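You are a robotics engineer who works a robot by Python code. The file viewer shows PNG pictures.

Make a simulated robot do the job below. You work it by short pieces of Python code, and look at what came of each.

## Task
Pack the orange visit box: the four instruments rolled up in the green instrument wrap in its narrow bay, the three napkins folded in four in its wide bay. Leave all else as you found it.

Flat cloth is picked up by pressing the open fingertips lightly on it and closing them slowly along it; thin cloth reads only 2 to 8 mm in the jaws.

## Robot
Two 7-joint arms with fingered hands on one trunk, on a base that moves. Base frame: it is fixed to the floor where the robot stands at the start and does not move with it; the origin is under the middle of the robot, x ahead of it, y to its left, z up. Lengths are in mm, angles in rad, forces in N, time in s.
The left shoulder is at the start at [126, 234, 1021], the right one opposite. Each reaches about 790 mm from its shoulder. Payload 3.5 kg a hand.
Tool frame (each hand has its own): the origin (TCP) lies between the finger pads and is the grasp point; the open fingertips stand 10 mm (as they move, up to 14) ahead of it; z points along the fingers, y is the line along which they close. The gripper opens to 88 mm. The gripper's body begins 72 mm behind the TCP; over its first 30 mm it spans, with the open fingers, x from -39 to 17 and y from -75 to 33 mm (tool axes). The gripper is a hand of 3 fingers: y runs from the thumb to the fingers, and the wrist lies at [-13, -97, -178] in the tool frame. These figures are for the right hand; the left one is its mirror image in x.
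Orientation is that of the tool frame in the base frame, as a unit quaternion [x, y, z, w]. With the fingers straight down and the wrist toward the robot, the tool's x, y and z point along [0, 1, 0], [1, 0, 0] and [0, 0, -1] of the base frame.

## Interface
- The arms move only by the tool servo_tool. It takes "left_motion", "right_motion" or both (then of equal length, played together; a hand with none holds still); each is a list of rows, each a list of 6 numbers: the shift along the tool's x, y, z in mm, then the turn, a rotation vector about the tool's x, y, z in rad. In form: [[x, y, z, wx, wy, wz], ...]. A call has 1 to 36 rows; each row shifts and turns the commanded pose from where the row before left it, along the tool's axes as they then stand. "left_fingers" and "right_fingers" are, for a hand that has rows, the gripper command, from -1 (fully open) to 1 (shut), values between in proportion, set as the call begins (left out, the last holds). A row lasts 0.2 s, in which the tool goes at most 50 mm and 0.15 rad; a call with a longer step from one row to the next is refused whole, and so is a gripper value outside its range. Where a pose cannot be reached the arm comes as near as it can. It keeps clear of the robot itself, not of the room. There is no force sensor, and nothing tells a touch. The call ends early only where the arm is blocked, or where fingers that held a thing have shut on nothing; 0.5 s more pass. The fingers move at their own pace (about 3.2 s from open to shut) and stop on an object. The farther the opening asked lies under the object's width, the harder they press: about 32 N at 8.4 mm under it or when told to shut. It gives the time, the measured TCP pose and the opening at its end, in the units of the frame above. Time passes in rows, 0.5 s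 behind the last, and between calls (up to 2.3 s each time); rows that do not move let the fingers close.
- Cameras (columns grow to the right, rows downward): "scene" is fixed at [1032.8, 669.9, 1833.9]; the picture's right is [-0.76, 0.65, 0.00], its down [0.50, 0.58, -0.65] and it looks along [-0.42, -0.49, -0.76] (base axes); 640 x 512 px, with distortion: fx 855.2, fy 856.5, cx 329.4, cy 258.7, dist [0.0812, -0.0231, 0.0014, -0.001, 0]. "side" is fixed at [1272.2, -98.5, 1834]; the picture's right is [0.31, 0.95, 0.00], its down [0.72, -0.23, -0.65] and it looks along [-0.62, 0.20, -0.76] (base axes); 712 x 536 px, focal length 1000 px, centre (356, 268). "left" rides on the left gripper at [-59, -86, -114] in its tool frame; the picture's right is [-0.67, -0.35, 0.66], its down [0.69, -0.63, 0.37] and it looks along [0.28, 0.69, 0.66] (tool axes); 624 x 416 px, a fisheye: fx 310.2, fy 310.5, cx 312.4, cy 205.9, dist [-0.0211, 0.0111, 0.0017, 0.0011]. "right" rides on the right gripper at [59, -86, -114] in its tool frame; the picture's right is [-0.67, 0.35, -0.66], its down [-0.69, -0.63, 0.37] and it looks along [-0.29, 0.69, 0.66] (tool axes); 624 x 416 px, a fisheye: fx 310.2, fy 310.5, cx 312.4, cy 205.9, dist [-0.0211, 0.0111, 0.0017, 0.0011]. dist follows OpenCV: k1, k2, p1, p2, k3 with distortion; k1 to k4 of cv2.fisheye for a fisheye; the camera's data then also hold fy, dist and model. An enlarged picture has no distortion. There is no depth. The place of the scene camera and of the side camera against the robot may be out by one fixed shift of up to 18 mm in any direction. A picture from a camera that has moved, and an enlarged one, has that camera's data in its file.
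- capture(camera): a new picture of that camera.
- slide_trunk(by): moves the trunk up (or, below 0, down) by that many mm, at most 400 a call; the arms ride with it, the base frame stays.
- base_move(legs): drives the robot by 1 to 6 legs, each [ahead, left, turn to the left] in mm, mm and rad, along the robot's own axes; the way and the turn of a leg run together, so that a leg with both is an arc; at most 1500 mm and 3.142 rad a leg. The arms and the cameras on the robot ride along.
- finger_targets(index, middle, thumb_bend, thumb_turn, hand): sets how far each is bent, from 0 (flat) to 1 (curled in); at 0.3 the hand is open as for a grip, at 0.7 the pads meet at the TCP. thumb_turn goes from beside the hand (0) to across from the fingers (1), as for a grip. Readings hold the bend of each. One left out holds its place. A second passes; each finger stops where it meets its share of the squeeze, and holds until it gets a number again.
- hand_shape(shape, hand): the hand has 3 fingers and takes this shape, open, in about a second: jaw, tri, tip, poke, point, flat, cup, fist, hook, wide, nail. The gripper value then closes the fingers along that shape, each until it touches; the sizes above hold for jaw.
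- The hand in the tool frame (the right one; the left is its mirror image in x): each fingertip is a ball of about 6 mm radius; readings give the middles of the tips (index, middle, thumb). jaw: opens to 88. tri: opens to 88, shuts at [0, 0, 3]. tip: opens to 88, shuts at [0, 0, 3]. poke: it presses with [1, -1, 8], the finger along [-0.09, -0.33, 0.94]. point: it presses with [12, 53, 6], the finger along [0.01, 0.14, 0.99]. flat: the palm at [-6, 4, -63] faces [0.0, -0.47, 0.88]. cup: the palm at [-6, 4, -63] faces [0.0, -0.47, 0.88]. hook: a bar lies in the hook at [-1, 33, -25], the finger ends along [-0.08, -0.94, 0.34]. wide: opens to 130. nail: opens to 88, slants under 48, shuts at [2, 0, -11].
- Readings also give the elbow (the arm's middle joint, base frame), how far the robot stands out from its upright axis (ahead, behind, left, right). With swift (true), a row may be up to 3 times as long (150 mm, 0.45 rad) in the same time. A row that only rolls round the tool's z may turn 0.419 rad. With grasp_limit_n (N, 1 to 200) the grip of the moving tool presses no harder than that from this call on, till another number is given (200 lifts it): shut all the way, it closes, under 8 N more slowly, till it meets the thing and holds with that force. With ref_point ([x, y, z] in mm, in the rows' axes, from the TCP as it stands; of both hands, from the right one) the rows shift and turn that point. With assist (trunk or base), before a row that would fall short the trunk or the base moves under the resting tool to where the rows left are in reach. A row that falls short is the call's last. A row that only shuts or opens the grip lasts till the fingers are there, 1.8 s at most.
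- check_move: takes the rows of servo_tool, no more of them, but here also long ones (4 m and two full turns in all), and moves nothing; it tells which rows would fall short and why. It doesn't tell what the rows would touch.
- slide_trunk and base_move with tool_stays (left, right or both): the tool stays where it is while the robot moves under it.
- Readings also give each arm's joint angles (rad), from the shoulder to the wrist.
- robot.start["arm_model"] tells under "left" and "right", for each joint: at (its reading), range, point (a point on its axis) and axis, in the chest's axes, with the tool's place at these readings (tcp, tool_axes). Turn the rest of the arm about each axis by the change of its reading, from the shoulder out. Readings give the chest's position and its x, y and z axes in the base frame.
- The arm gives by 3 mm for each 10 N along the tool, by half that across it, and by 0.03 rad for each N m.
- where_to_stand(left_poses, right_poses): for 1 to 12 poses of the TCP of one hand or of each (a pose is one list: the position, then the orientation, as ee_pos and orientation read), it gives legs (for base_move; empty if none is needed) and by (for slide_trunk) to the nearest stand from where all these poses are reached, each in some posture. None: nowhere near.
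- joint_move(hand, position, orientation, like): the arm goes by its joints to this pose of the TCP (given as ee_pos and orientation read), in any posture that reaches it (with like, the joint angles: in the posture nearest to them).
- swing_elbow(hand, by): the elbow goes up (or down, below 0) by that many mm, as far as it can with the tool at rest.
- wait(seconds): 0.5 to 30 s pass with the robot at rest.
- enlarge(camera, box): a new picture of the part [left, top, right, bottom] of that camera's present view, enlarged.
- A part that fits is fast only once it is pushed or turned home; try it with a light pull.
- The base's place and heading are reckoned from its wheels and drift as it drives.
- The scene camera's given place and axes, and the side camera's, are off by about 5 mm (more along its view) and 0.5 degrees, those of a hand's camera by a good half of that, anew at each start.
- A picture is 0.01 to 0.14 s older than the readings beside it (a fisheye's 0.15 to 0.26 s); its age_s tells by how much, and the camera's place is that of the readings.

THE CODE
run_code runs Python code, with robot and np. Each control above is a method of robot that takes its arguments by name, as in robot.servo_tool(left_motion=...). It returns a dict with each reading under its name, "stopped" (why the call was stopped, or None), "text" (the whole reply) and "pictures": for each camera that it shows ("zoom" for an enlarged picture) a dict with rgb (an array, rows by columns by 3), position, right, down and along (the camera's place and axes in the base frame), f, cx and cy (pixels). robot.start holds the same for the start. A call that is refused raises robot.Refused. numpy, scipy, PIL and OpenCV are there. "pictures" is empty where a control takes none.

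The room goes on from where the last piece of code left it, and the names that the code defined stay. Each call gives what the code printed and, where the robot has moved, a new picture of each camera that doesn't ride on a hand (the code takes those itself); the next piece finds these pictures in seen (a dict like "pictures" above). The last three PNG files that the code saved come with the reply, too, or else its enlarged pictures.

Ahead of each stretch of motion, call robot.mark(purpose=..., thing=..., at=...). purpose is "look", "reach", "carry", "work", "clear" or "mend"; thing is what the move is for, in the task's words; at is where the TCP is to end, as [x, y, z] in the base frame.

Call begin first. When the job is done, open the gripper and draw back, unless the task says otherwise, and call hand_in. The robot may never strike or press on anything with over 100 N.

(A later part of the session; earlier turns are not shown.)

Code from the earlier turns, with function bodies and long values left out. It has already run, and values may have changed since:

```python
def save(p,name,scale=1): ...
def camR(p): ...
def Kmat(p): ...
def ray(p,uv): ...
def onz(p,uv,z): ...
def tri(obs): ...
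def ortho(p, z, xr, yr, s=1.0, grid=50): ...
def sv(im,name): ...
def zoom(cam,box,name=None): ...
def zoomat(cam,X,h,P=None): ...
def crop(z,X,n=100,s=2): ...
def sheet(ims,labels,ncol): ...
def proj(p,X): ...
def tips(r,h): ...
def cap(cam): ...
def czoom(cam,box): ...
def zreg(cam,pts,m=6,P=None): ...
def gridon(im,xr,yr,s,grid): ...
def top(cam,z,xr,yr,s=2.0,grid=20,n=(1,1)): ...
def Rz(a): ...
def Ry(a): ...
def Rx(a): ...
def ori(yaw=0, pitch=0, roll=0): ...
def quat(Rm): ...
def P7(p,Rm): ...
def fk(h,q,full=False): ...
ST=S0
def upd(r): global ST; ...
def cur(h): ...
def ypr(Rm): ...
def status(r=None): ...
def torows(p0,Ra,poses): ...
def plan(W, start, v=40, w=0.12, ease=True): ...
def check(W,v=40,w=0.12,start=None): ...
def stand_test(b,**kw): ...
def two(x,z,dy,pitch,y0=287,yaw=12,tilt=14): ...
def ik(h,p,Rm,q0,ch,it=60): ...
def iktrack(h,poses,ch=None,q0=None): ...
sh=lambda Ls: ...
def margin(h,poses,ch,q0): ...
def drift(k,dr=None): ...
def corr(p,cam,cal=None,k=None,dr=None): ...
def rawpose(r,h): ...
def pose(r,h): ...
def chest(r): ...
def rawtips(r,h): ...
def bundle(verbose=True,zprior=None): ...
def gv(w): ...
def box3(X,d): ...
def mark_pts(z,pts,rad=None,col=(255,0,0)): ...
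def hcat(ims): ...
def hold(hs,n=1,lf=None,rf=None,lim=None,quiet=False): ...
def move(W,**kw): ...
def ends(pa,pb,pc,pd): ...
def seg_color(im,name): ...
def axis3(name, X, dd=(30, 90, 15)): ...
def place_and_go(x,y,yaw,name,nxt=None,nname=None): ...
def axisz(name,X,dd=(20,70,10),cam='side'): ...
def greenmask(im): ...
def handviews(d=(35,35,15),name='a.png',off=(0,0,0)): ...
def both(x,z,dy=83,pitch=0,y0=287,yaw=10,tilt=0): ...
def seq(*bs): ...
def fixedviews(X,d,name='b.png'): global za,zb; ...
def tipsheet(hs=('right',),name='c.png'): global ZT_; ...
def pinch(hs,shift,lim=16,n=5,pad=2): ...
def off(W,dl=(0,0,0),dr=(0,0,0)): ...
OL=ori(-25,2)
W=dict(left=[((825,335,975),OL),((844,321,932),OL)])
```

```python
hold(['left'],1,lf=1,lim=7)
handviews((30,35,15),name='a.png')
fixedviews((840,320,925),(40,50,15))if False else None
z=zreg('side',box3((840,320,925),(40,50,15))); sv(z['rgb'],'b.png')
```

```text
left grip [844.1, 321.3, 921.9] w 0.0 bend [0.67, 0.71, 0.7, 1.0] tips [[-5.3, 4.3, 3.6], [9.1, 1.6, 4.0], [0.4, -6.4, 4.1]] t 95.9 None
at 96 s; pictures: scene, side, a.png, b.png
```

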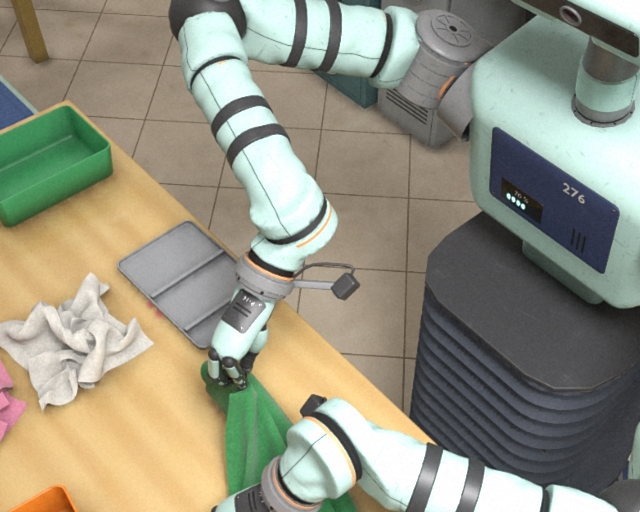

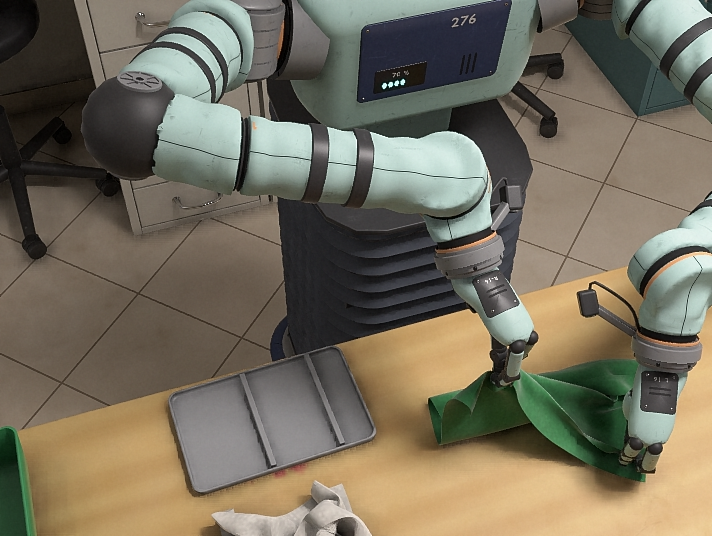

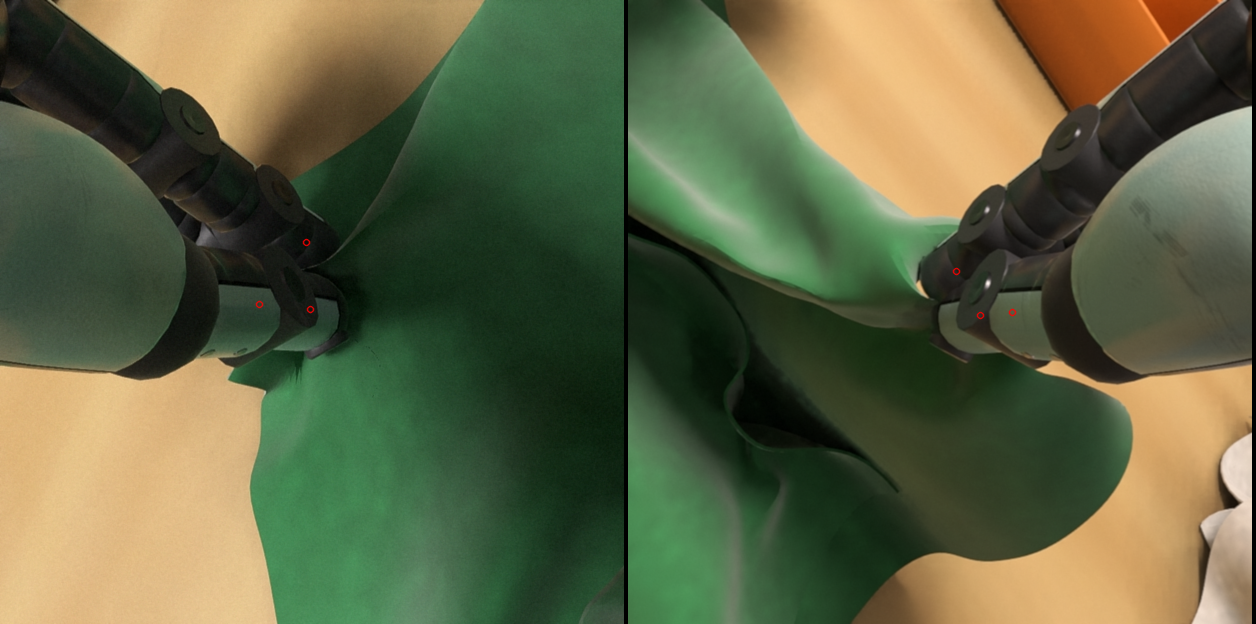

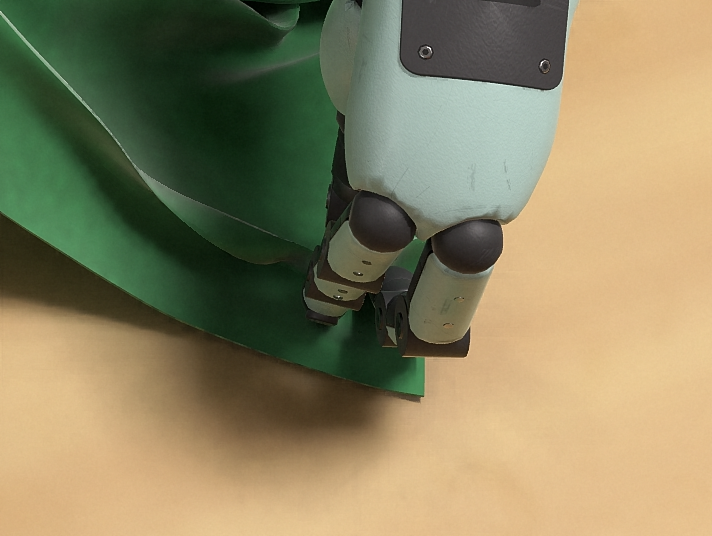

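```python
move(dict(left=[((840,332,942),ori(-22,1)),((812,372,980),ori(-14,-2)),((770,393,1003),ori(-8,-5))]),v=11,usecmd=True)
print(np.array(ST['left_fingertips']).tolist())
handviews((50,80,30),off=(-10,0,-55)); fixedviews((750,287,950),(50,150,40))
```

```text
left 14 rows -> [770.4, 393.3, 1003.1] [-7.8, -4.7, -0.0] err [0.4, 0.3, 0.1] w 0.0 bend [0.67, 0.71, 0.7, 1.0] elb [557.0, 689.0, 1128.0]
["left joints allow a turn about the tool's z of: [2.269, -1.745]"]
[[-5.3, 4.3, 3.6], [9.1, 1.6, 4.0], [-0.5, -6.9, 4.7]]
at 100 s; pictures: scene, side, a.png, b.png
```

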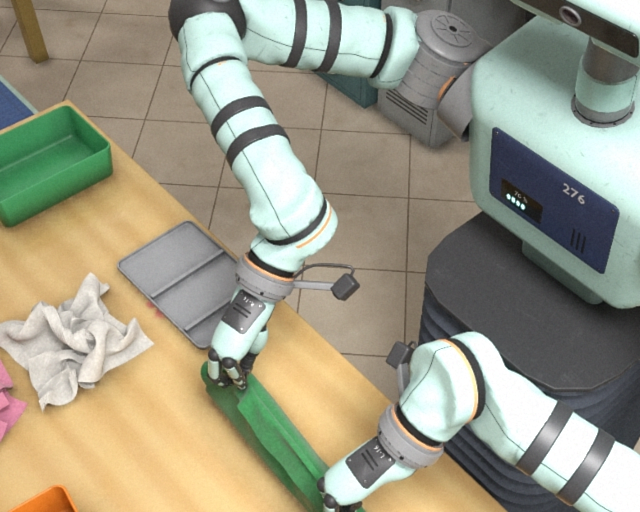

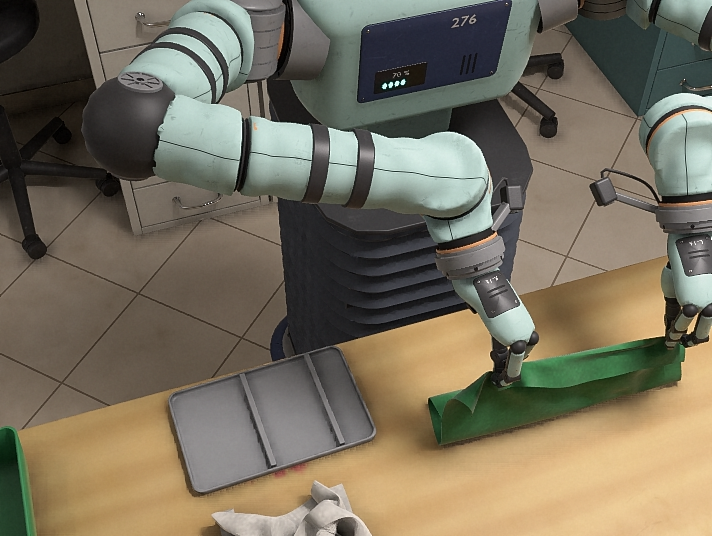

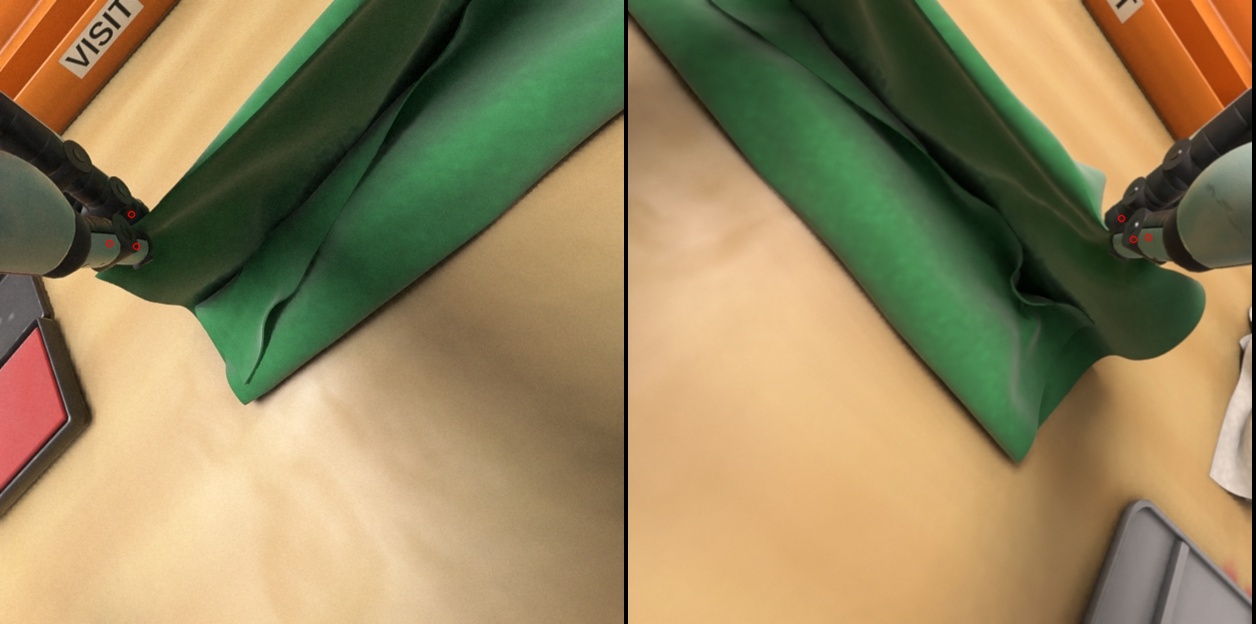

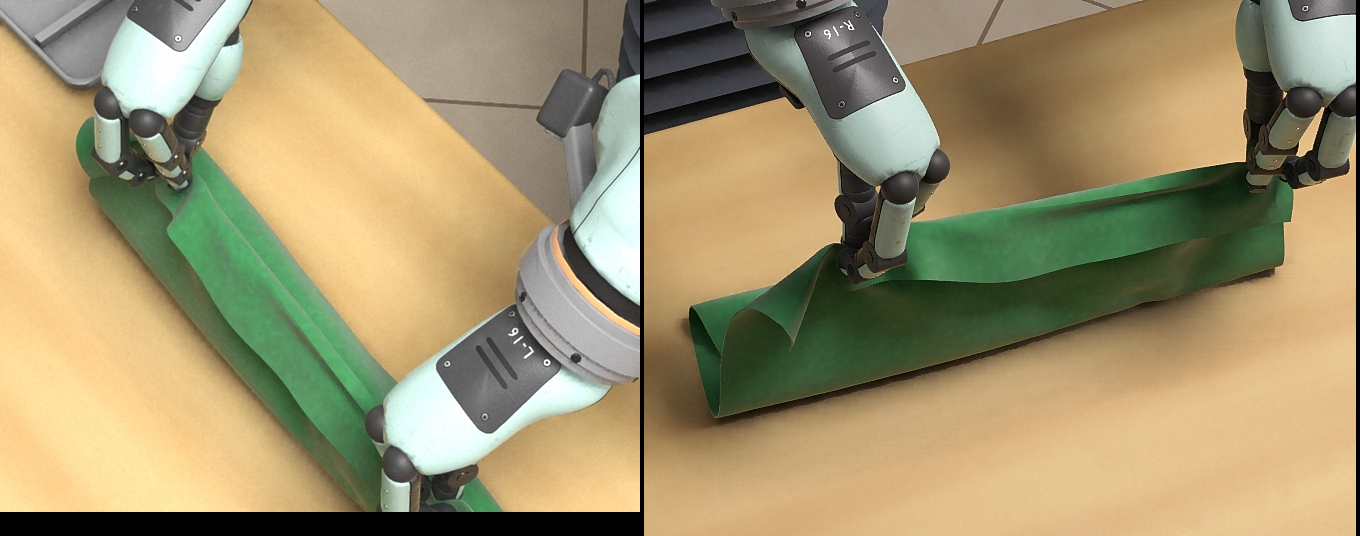

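```python
robot.mark(purpose='work',thing='green instrument wrap',at=[678,204,925])
Rr=[((718,204,1001),ori(12,-5)),((687,204,970),ori(16,-5)),((676,204,938),ori(18,-4)),((677,204,926),ori(18,-4))]
Ll=[((728,393,992),ori(-10,-5)),((700,393,965),ori(-14,-5)),((689,393,937),ori(-16,-4)),((690,393,926),ori(-16,-4))]
move(dict(left=Ll,right=Rr),v=11,chk=True)
move(dict(left=Ll,right=Rr),v=11)
handviews((55,70,15),off=(30,0,0)); fixedviews((730,287,925),(60,150,15))
```

```text
14 rows; every row is in reach
left fingertips at the last pose, as now bent (base frame): [[689.0, 387.0, 922.0], [690.0, 402.0, 922.0], [681.0, 395.0, 921.0]]
right fingertips at the last pose, as now bent (base frame): [[671.0, 209.0, 923.0], [678.0, 196.0, 921.0], [670.0, 201.0, 923.0]]
left 14 rows -> [689.5, 392.8, 926.1] [-16.1, -4.2, 0.1] err [-0.5, -0.2, 0.1] w 0.0 bend [0.67, 0.71, 0.7, 1.0] elb [528.0, 719.0, 1084.0]
right 14 rows -> [676.5, 203.9, 926.8] [17.7, -4.0, -0.2] err [-0.5, -0.1, 0.8] w 0.0 bend [0.71, 0.7, 0.7, 1.0] elb [560.0, -106.0, 1207.0]
["left joints allow a turn about the tool's z of: [2.793, -0.698]", "right joints allow a turn about the tool's z of: [5.76, -0.873]"]
at 104 s; pictures: scene, side, a.png, b.png
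```

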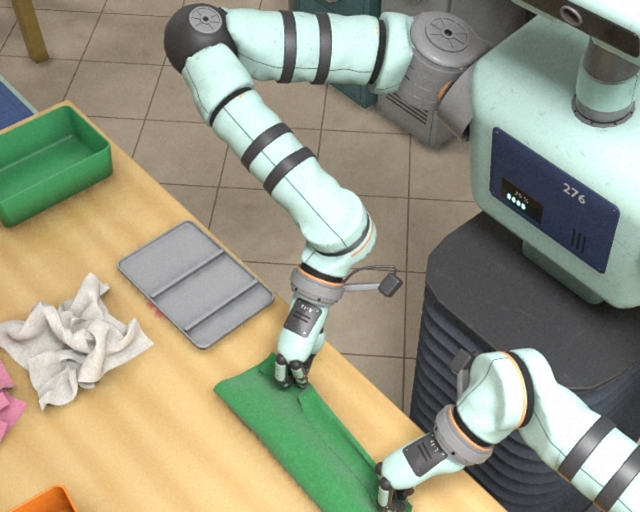

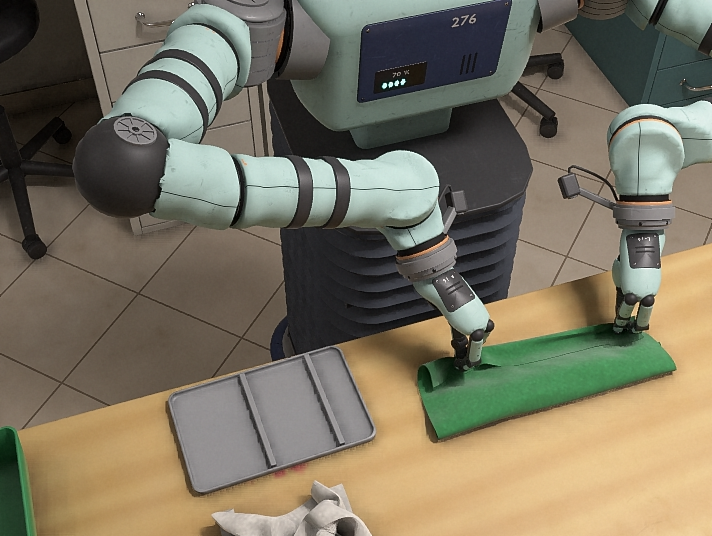

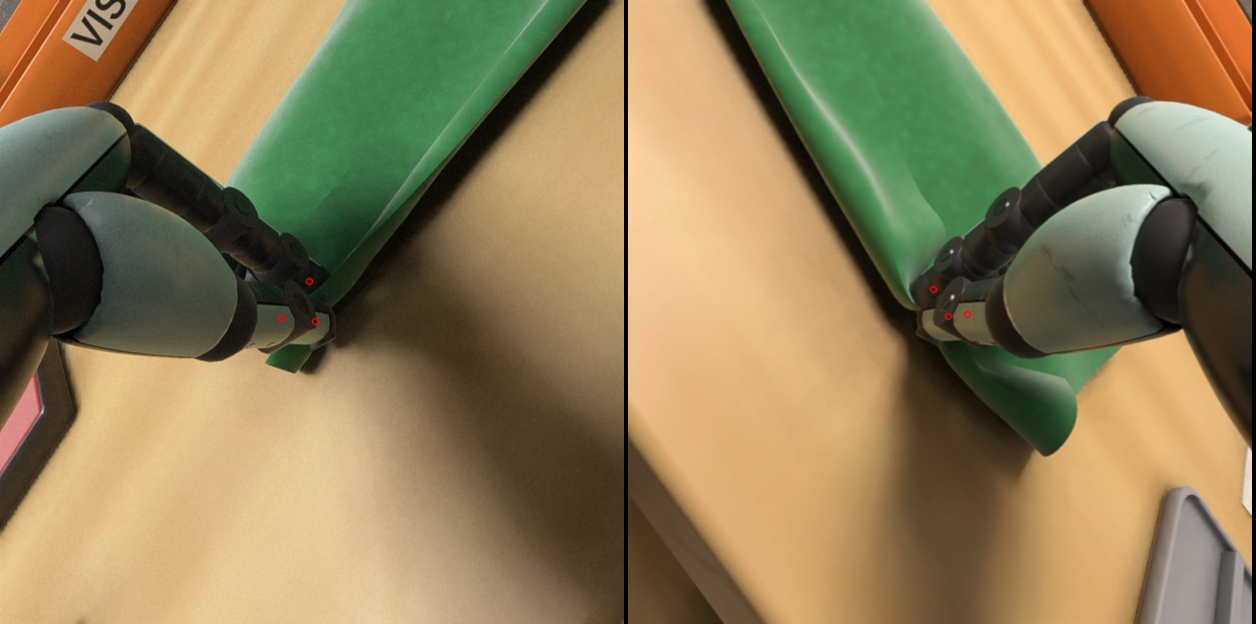

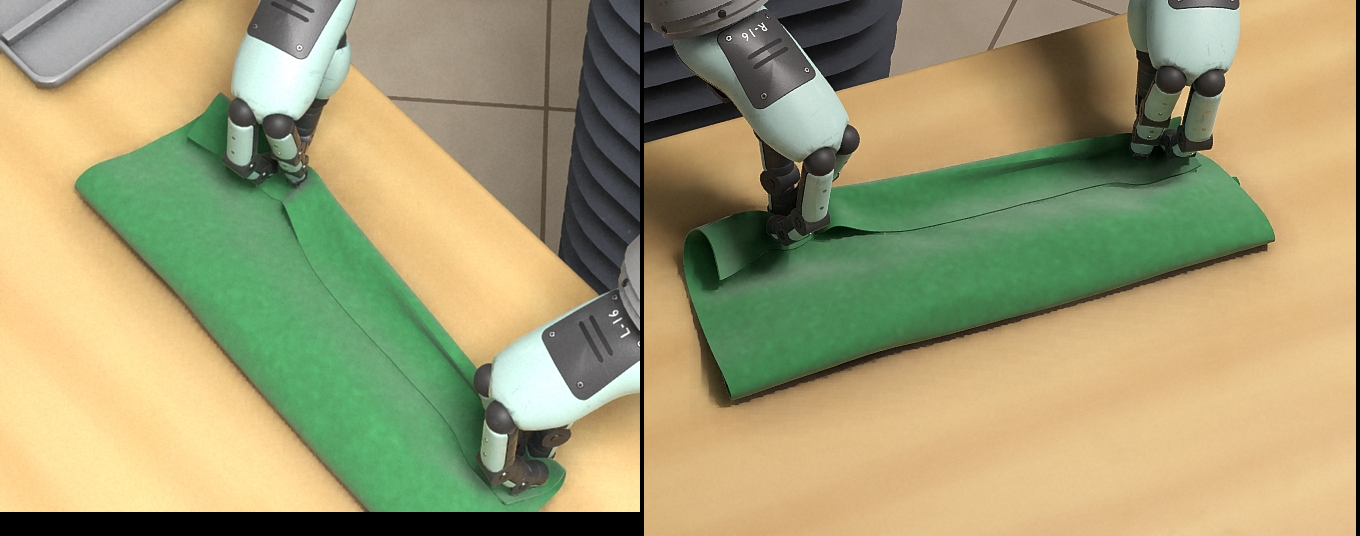

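```python
robot.mark(purpose='clear',thing='green instrument wrap',at=[715,225,975])
W={h:[(cur(h)[0]+[-5,0,3],cur(h)[1])] for h in('left','right')}
move(W,v=2,lf=gv(16),rf=gv(16),ease=False,pad=1,lim=16)
W={h:[(cur(h)[0]+[-3,0,24],cur(h)[1])] for h in('left','right')}
b=both(715,980,dy=62,pitch=-4,yaw=12,tilt=8)
for h in W: W[h].append(b[h])
move(W,v=[12,22],lf=gv(44),rf=gv(44))
handviews((50,90,10),off=(10,0,-55)); fixedviews((730,287,925),(60,150,15))
sv(np.vstack([hcat([top('side',922,(660,790),(120,450),2,20),top('scene',922,(660,790),(120,450),2,20)]),hcat([top('left',922,(660,790),(120,450),2,20,(1,2)),top('right',922,(660,790),(120,450),2,20,(1,2))])]),'c.png')
```

```text
left 4 rows -> [684.8, 392.5, 928.7] [-16.1, -4.2, 0.1] err [0.3, -0.3, -0.4] w 18.0 bend [0.63, 0.62, 0.61, 1.0] elb [528.0, 719.0, 1086.0]
right 4 rows -> [672.3, 203.5, 929.0] [17.7, -3.8, -0.2] err [0.8, -0.4, -0.8] w 17.0 bend [0.62, 0.63, 0.62, 1.0] elb [559.0, -107.0, 1209.0]
["left joints allow a turn about the tool's z of: [2.793, -0.698]", "right joints allow a turn about the tool's z of: [5.76, -0.873]"]
left 6 rows -> [715.3, 348.9, 980.9] [-11.9, -3.6, -7.0] err [0.3, -0.1, 0.9] w 43.2 bend [0.5, 0.5, 0.5, 1.0] elb [558.0, 686.0, 1109.0]
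right 6 rows -> [714.2, 224.9, 980.5] [12.3, -3.9, 7.1] err [-0.8, -0.1, 0.5] w 42.8 bend [0.5, 0.5, 0.52, 1.0] elb [557.0, -104.0, 1223.0]
["left joints allow a turn about the tool's z of: [2.443, -0.873]", "right joints allow a turn about the tool's z of: [5.76, -0.698]"]
at 108 s; pictures: scene, side, a.png, b.png, c.png
```

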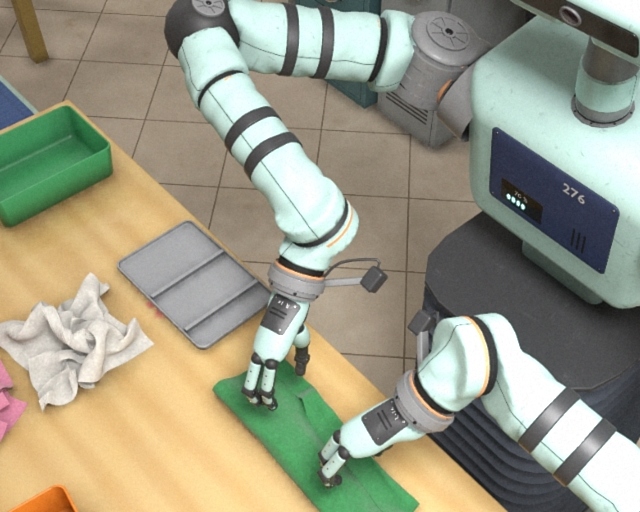

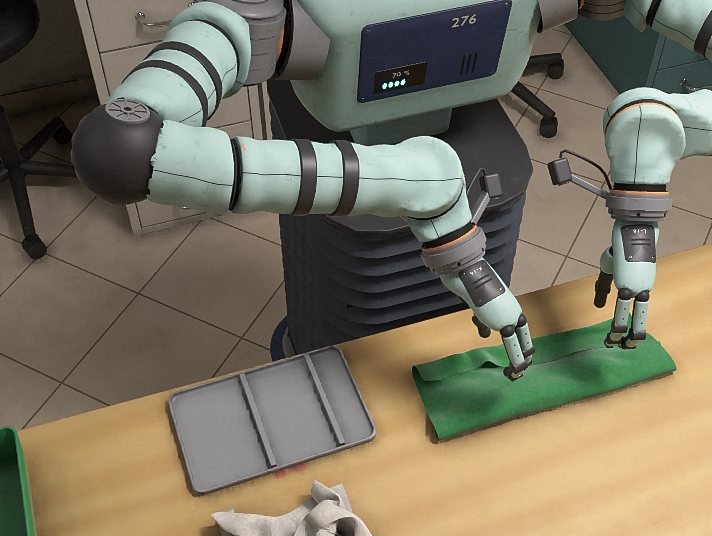

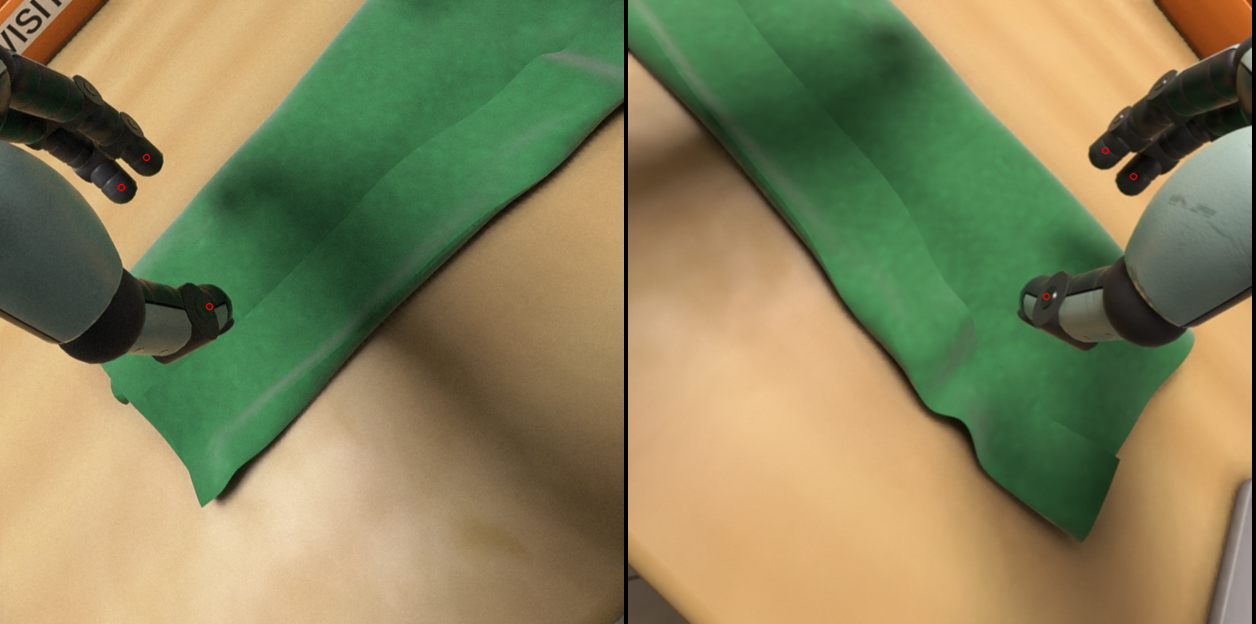

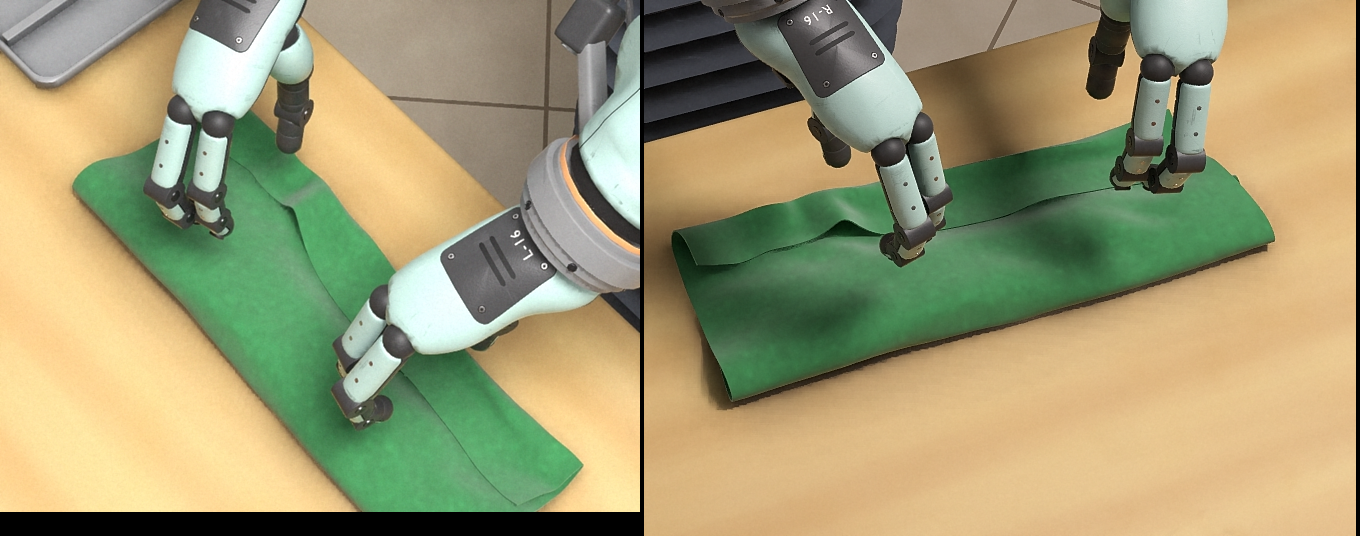

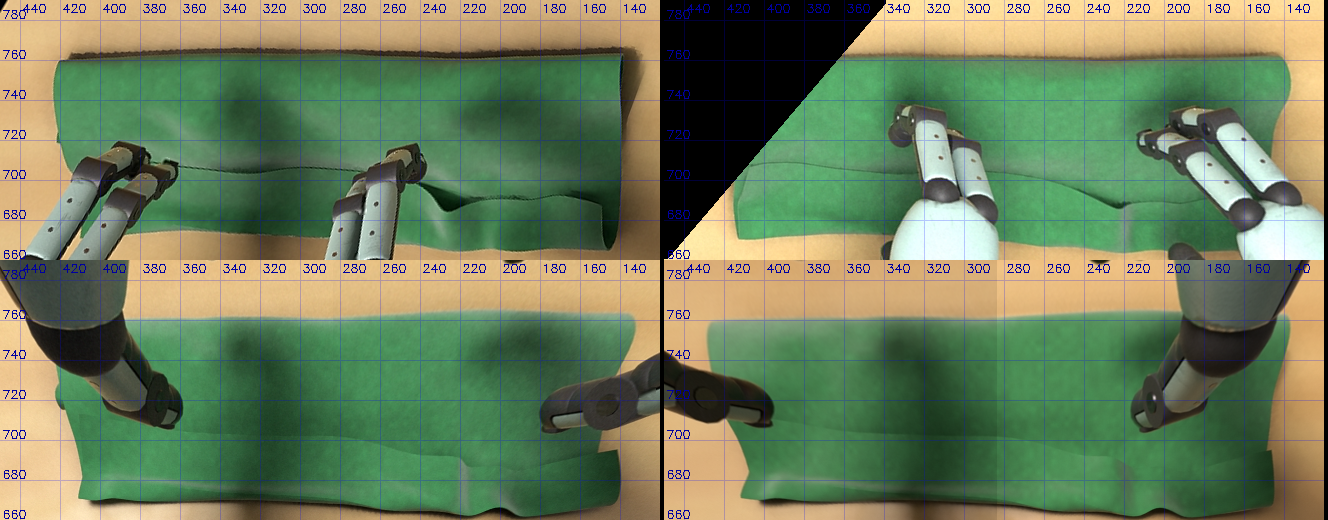

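```python
robot.mark(purpose='reach',thing='green instrument wrap',at=[738,281,922.5])
OL=ori(-1,-1)
W=dict(left=[((735,292,968),ori(-4,-2,-2)),((738,281,945),OL)],right=[((705,150,1020),ori(14,0,4)),((700,90,1050),ori(20,0,0))])
move(W,chk=True)
move(W,v=[28,28],lf=gv(54))
move(dict(left=[((738,281,923),OL)]),v=7)
print(tips(ST,'left').round(1).tolist())
p,_=cur('left'); sv(mark_pts(zreg('left',box3(p,(55,60,15))),tips(ST,'left')),'a.png'); fixedviews((730,287,925),(60,150,15))
```

```text
5 rows; every row is in reach
left fingertips at the last pose, as now bent (base frame): [[762.0, 277.0, 942.0], [761.0, 292.0, 942.0], [705.0, 283.0, 942.0]]
right fingertips at the last pose, as now bent (base frame): [[720.0, 105.0, 1045.0], [725.0, 92.0, 1046.0], [668.0, 81.0, 1047.0]]
left 7 rows -> [738.6, 281.1, 945.1] [-0.9, -1.5, 0.0] err [0.6, 0.1, 0.1] w 52.0 bend [0.46, 0.45, 0.48, 0.99] elb [602.0, 583.0, 1111.0]
right 7 rows -> [699.4, 89.9, 1049.2] [19.8, -0.1, 0.1] err [-0.6, -0.1, -0.8] w 42.8 bend [0.5, 0.5, 0.52, 1.0] elb [450.0, -194.0, 1254.0]
["left joints allow a turn about the tool's z of: [2.793, -1.047]", "right joints allow a turn about the tool's z of: [6.283, -0.175]"]
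left 5 rows -> [737.4, 281.3, 923.2] [-0.9, -1.0, -0.3] err [-0.6, 0.3, 0.2] w 52.0 bend [0.46, 0.45, 0.48, 0.99] elb [600.0, 585.0, 1097.0]
["left joints allow a turn about the tool's z of: [2.967, -1.047]"]
[[770.7, 275.7, 921.3], [770.6, 291.0, 920.3], [704.7, 281.3, 920.5]]
at 112 s; pictures: scene, side, a.png, b.png
```

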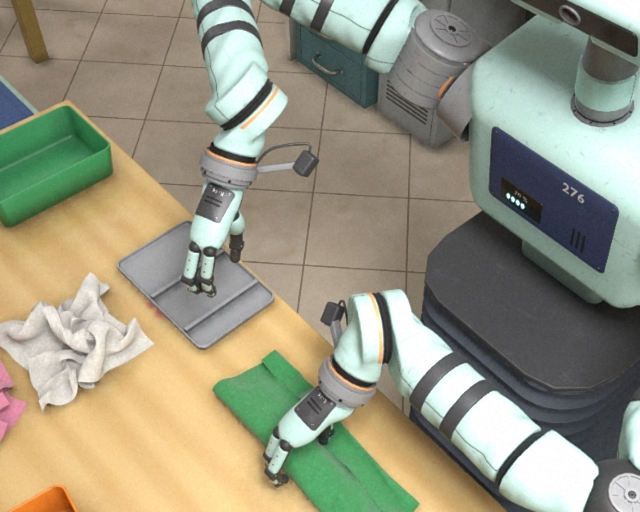

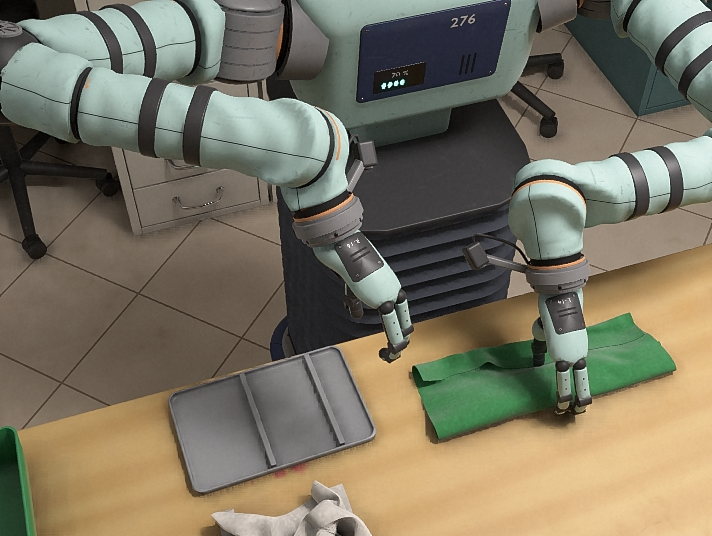

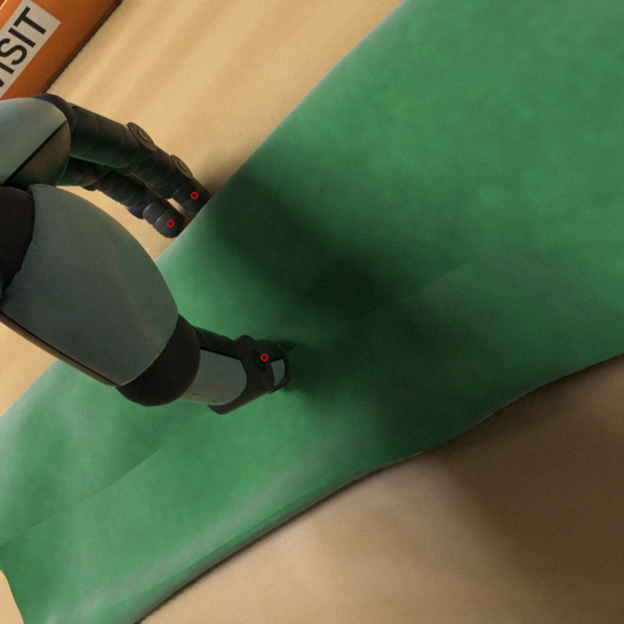

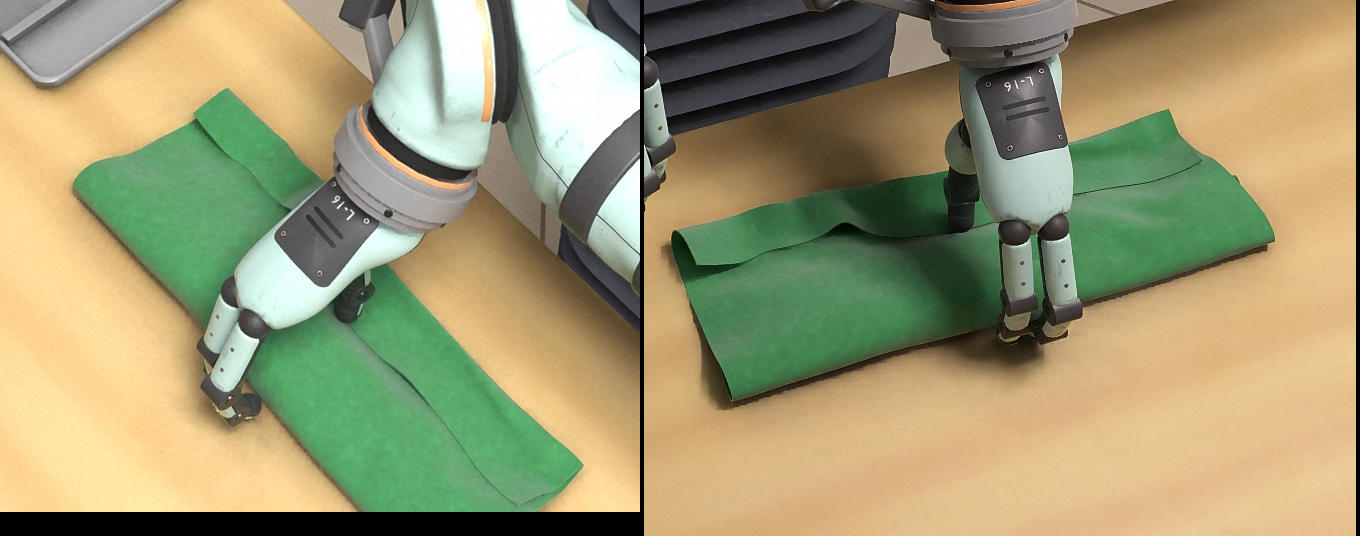

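```python
fixedviews((705,281,918),(20,25,8))
```

```text
at 112 s; pictures: b.png
```

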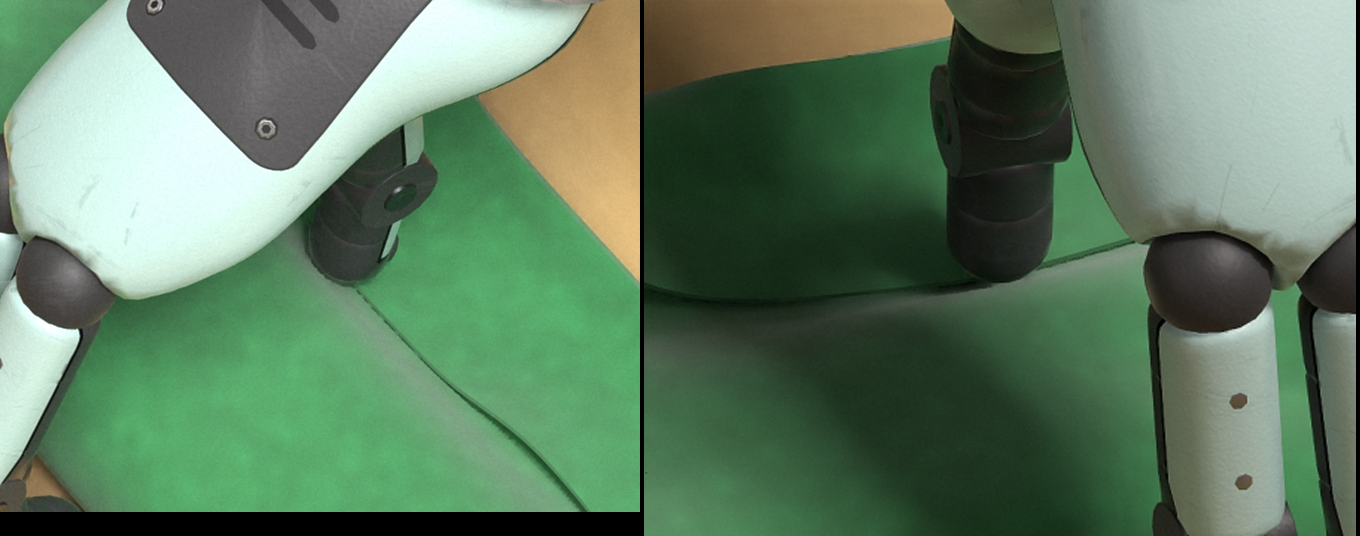

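```python
robot.mark(purpose='work',thing='green instrument wrap',at=[738,281,923])
hold(['left'],1,lf=gv(14),lim=6)
p,_=cur('left'); sv(mark_pts(zreg('left',box3(p,(55,60,15))),tips(ST,'left')),'a.png'); fixedviews((730,287,925),(60,150,15))
```

```text
left grip [737.5, 281.2, 924.3] w 25.8 bend [0.6, 0.59, 0.56, 1.0] tips [[-4.8, 17.6, 3.5], [8.8, 17.2, 3.9], [0.5, -22.3, 3.4]] t 113.0 None
at 114 s; pictures: scene, side, a.png, b.png
```

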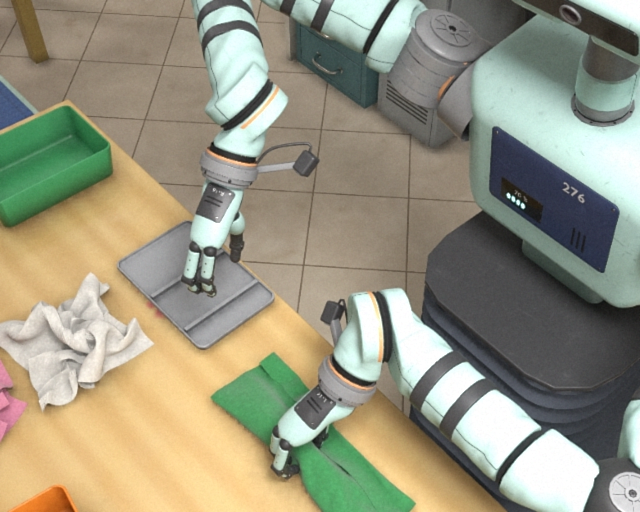

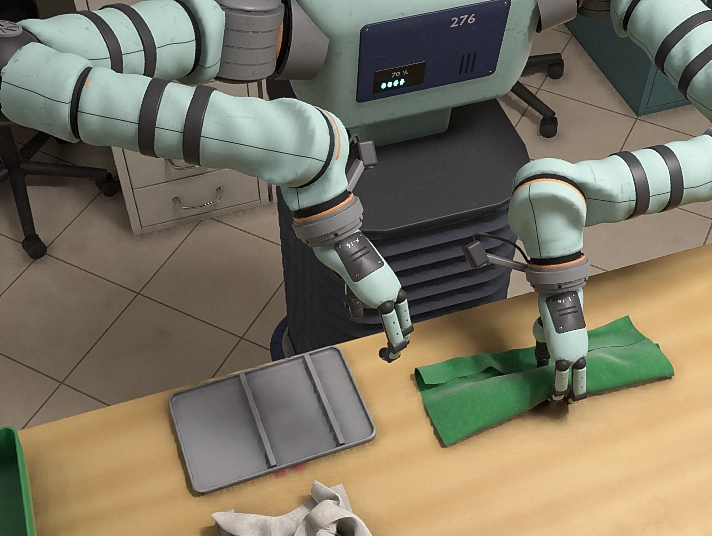

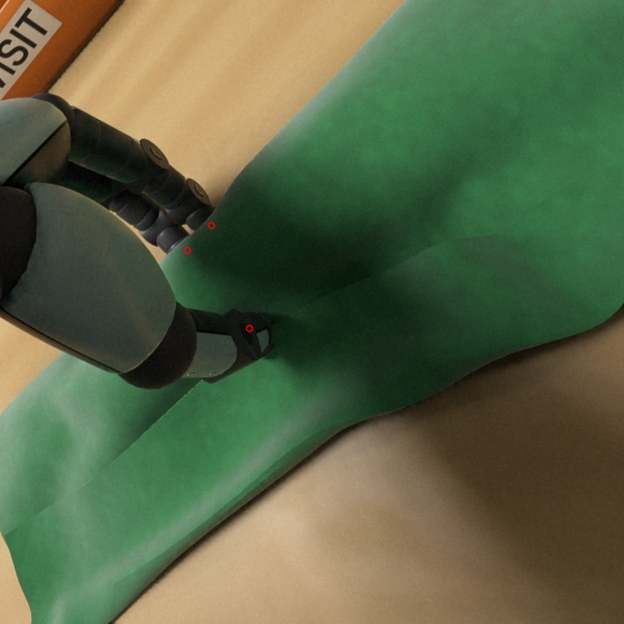

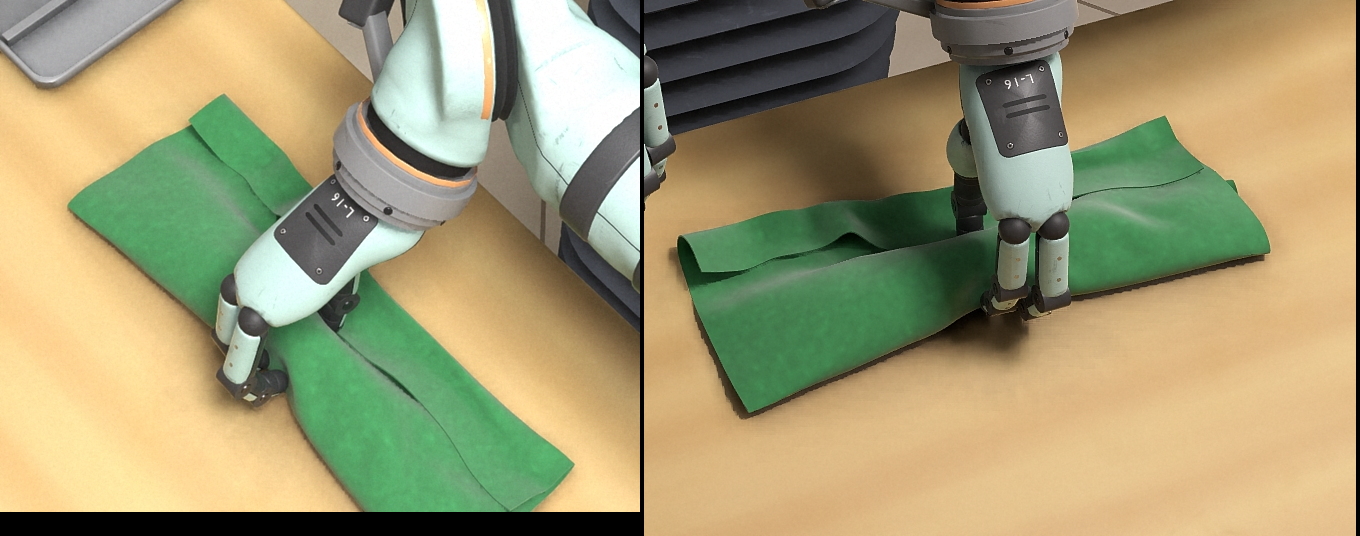

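```python
robot.mark(purpose='work',thing='green instrument wrap',at=[735,281,985])
move(dict(left=[((737,281,940),ori(-1,2)),((735,281,985),ori(-1,18))]),v=[6,10],usecmd=True)
print(np.array(ST['left_fingertips']).tolist())
p,_=cur('left'); sv(mark_pts(zreg('left',box3(p+[-10,0,-25],(45,100,40))),tips(ST,'left')),'a.png'); fixedviews((725,287,965),(50,150,35))
```

```text
left 9 rows -> [734.7, 281.1, 973.5] [-1.1, 15.0, -0.1] err [-0.3, 0.1, -11.5] w 12.6 bend [0.64, 0.63, 0.64, 1.0] elb [606.0, 573.0, 1140.0]
STOPPED stopped in row 8 (left hand): the held thing left the tool; the commanded pose is now the measured one
Traceback (most recent call last):
  File "code57", line 3, in <module>
    move(dict(left=[((737,281,940),ori(-1,2)),((735,281,985),ori(-1,18))]),v=[6,10],usecmd=True)
    ~~~~^^^^^^^^^^^^^^^^^^^^^^^^^^^^^^^^^^^^^^^^^^^^^^^^^^^^^^^^^^^^^^^^^^^^^^^^^^^^^^^^^^^^^^^^
  File "code23", line 6, in move
    kw.setdefault('usecmd',False); return _move(W,**kw)
                                          ~~~~~^^^^^^^^
  File "code17", line 21, in move
    if r['stopped']: print('STOPPED',r['stopped']); raise RuntimeError(r['stopped'])
                                                    ^^^^^^^^^^^^^^^^^^^^^^^^^^^^^^^^
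RuntimeError: stopped in row 8 (left hand): the held thing left the tool; the commanded pose is now the measured one
at 116 s; pictures: scene, side
```

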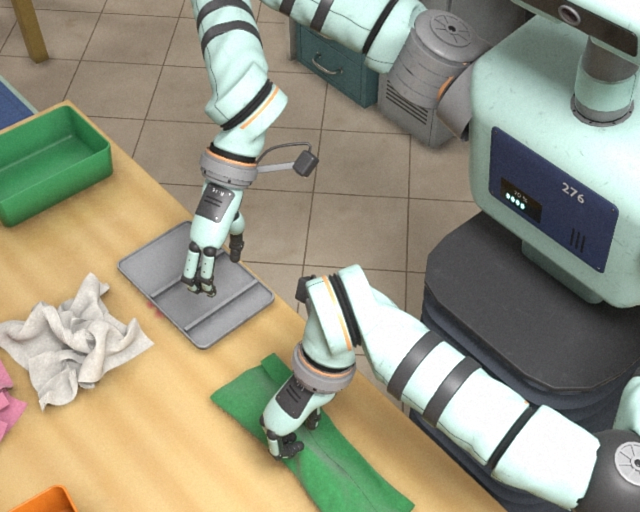

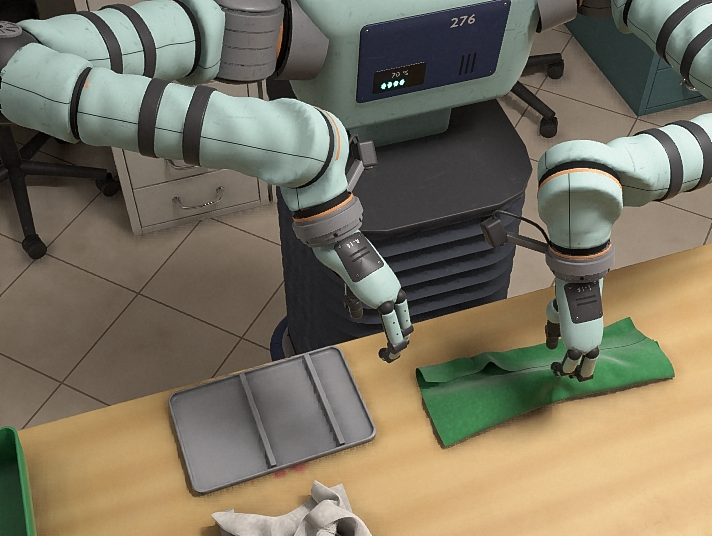

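```python
status()
p,_=cur('left'); sv(mark_pts(zreg('left',box3((730,281,920),(55,100,15))),tips(ST,'left')),'a.png'); fixedviews((725,287,925),(50,150,15))
sv(np.vstack([hcat([top('side',922,(660,790),(120,450),2,20),top('scene',922,(660,790),(120,450),2,20)]),hcat([top('left',922,(660,790),(120,450),2,20,(1,2)),top('right',922,(660,790),(120,450),2,20,(1,2))])]),'c.png')
```

```text
left [734.7, 281.1, 973.5] [-1.1, 15.0, -0.1] w 12.6 bend [0.64, 0.63, 0.64, 1.0] elb [606.0, 573.0, 1140.0]
right [699.3, 89.5, 1049.4] [19.8, -0.1, 0.1] w 42.8 bend [0.5, 0.5, 0.52, 1.0] elb [450.0, -194.0, 1254.0]
t 116.1 stopped stopped in row 8 (left hand): the held thing left the tool; the commanded pose is now the measured one base [231.1, 283.6, -0.004] chest [249.8, 281.9, 1131.0]
at 116 s; pictures: a.png, b.png, c.png
```

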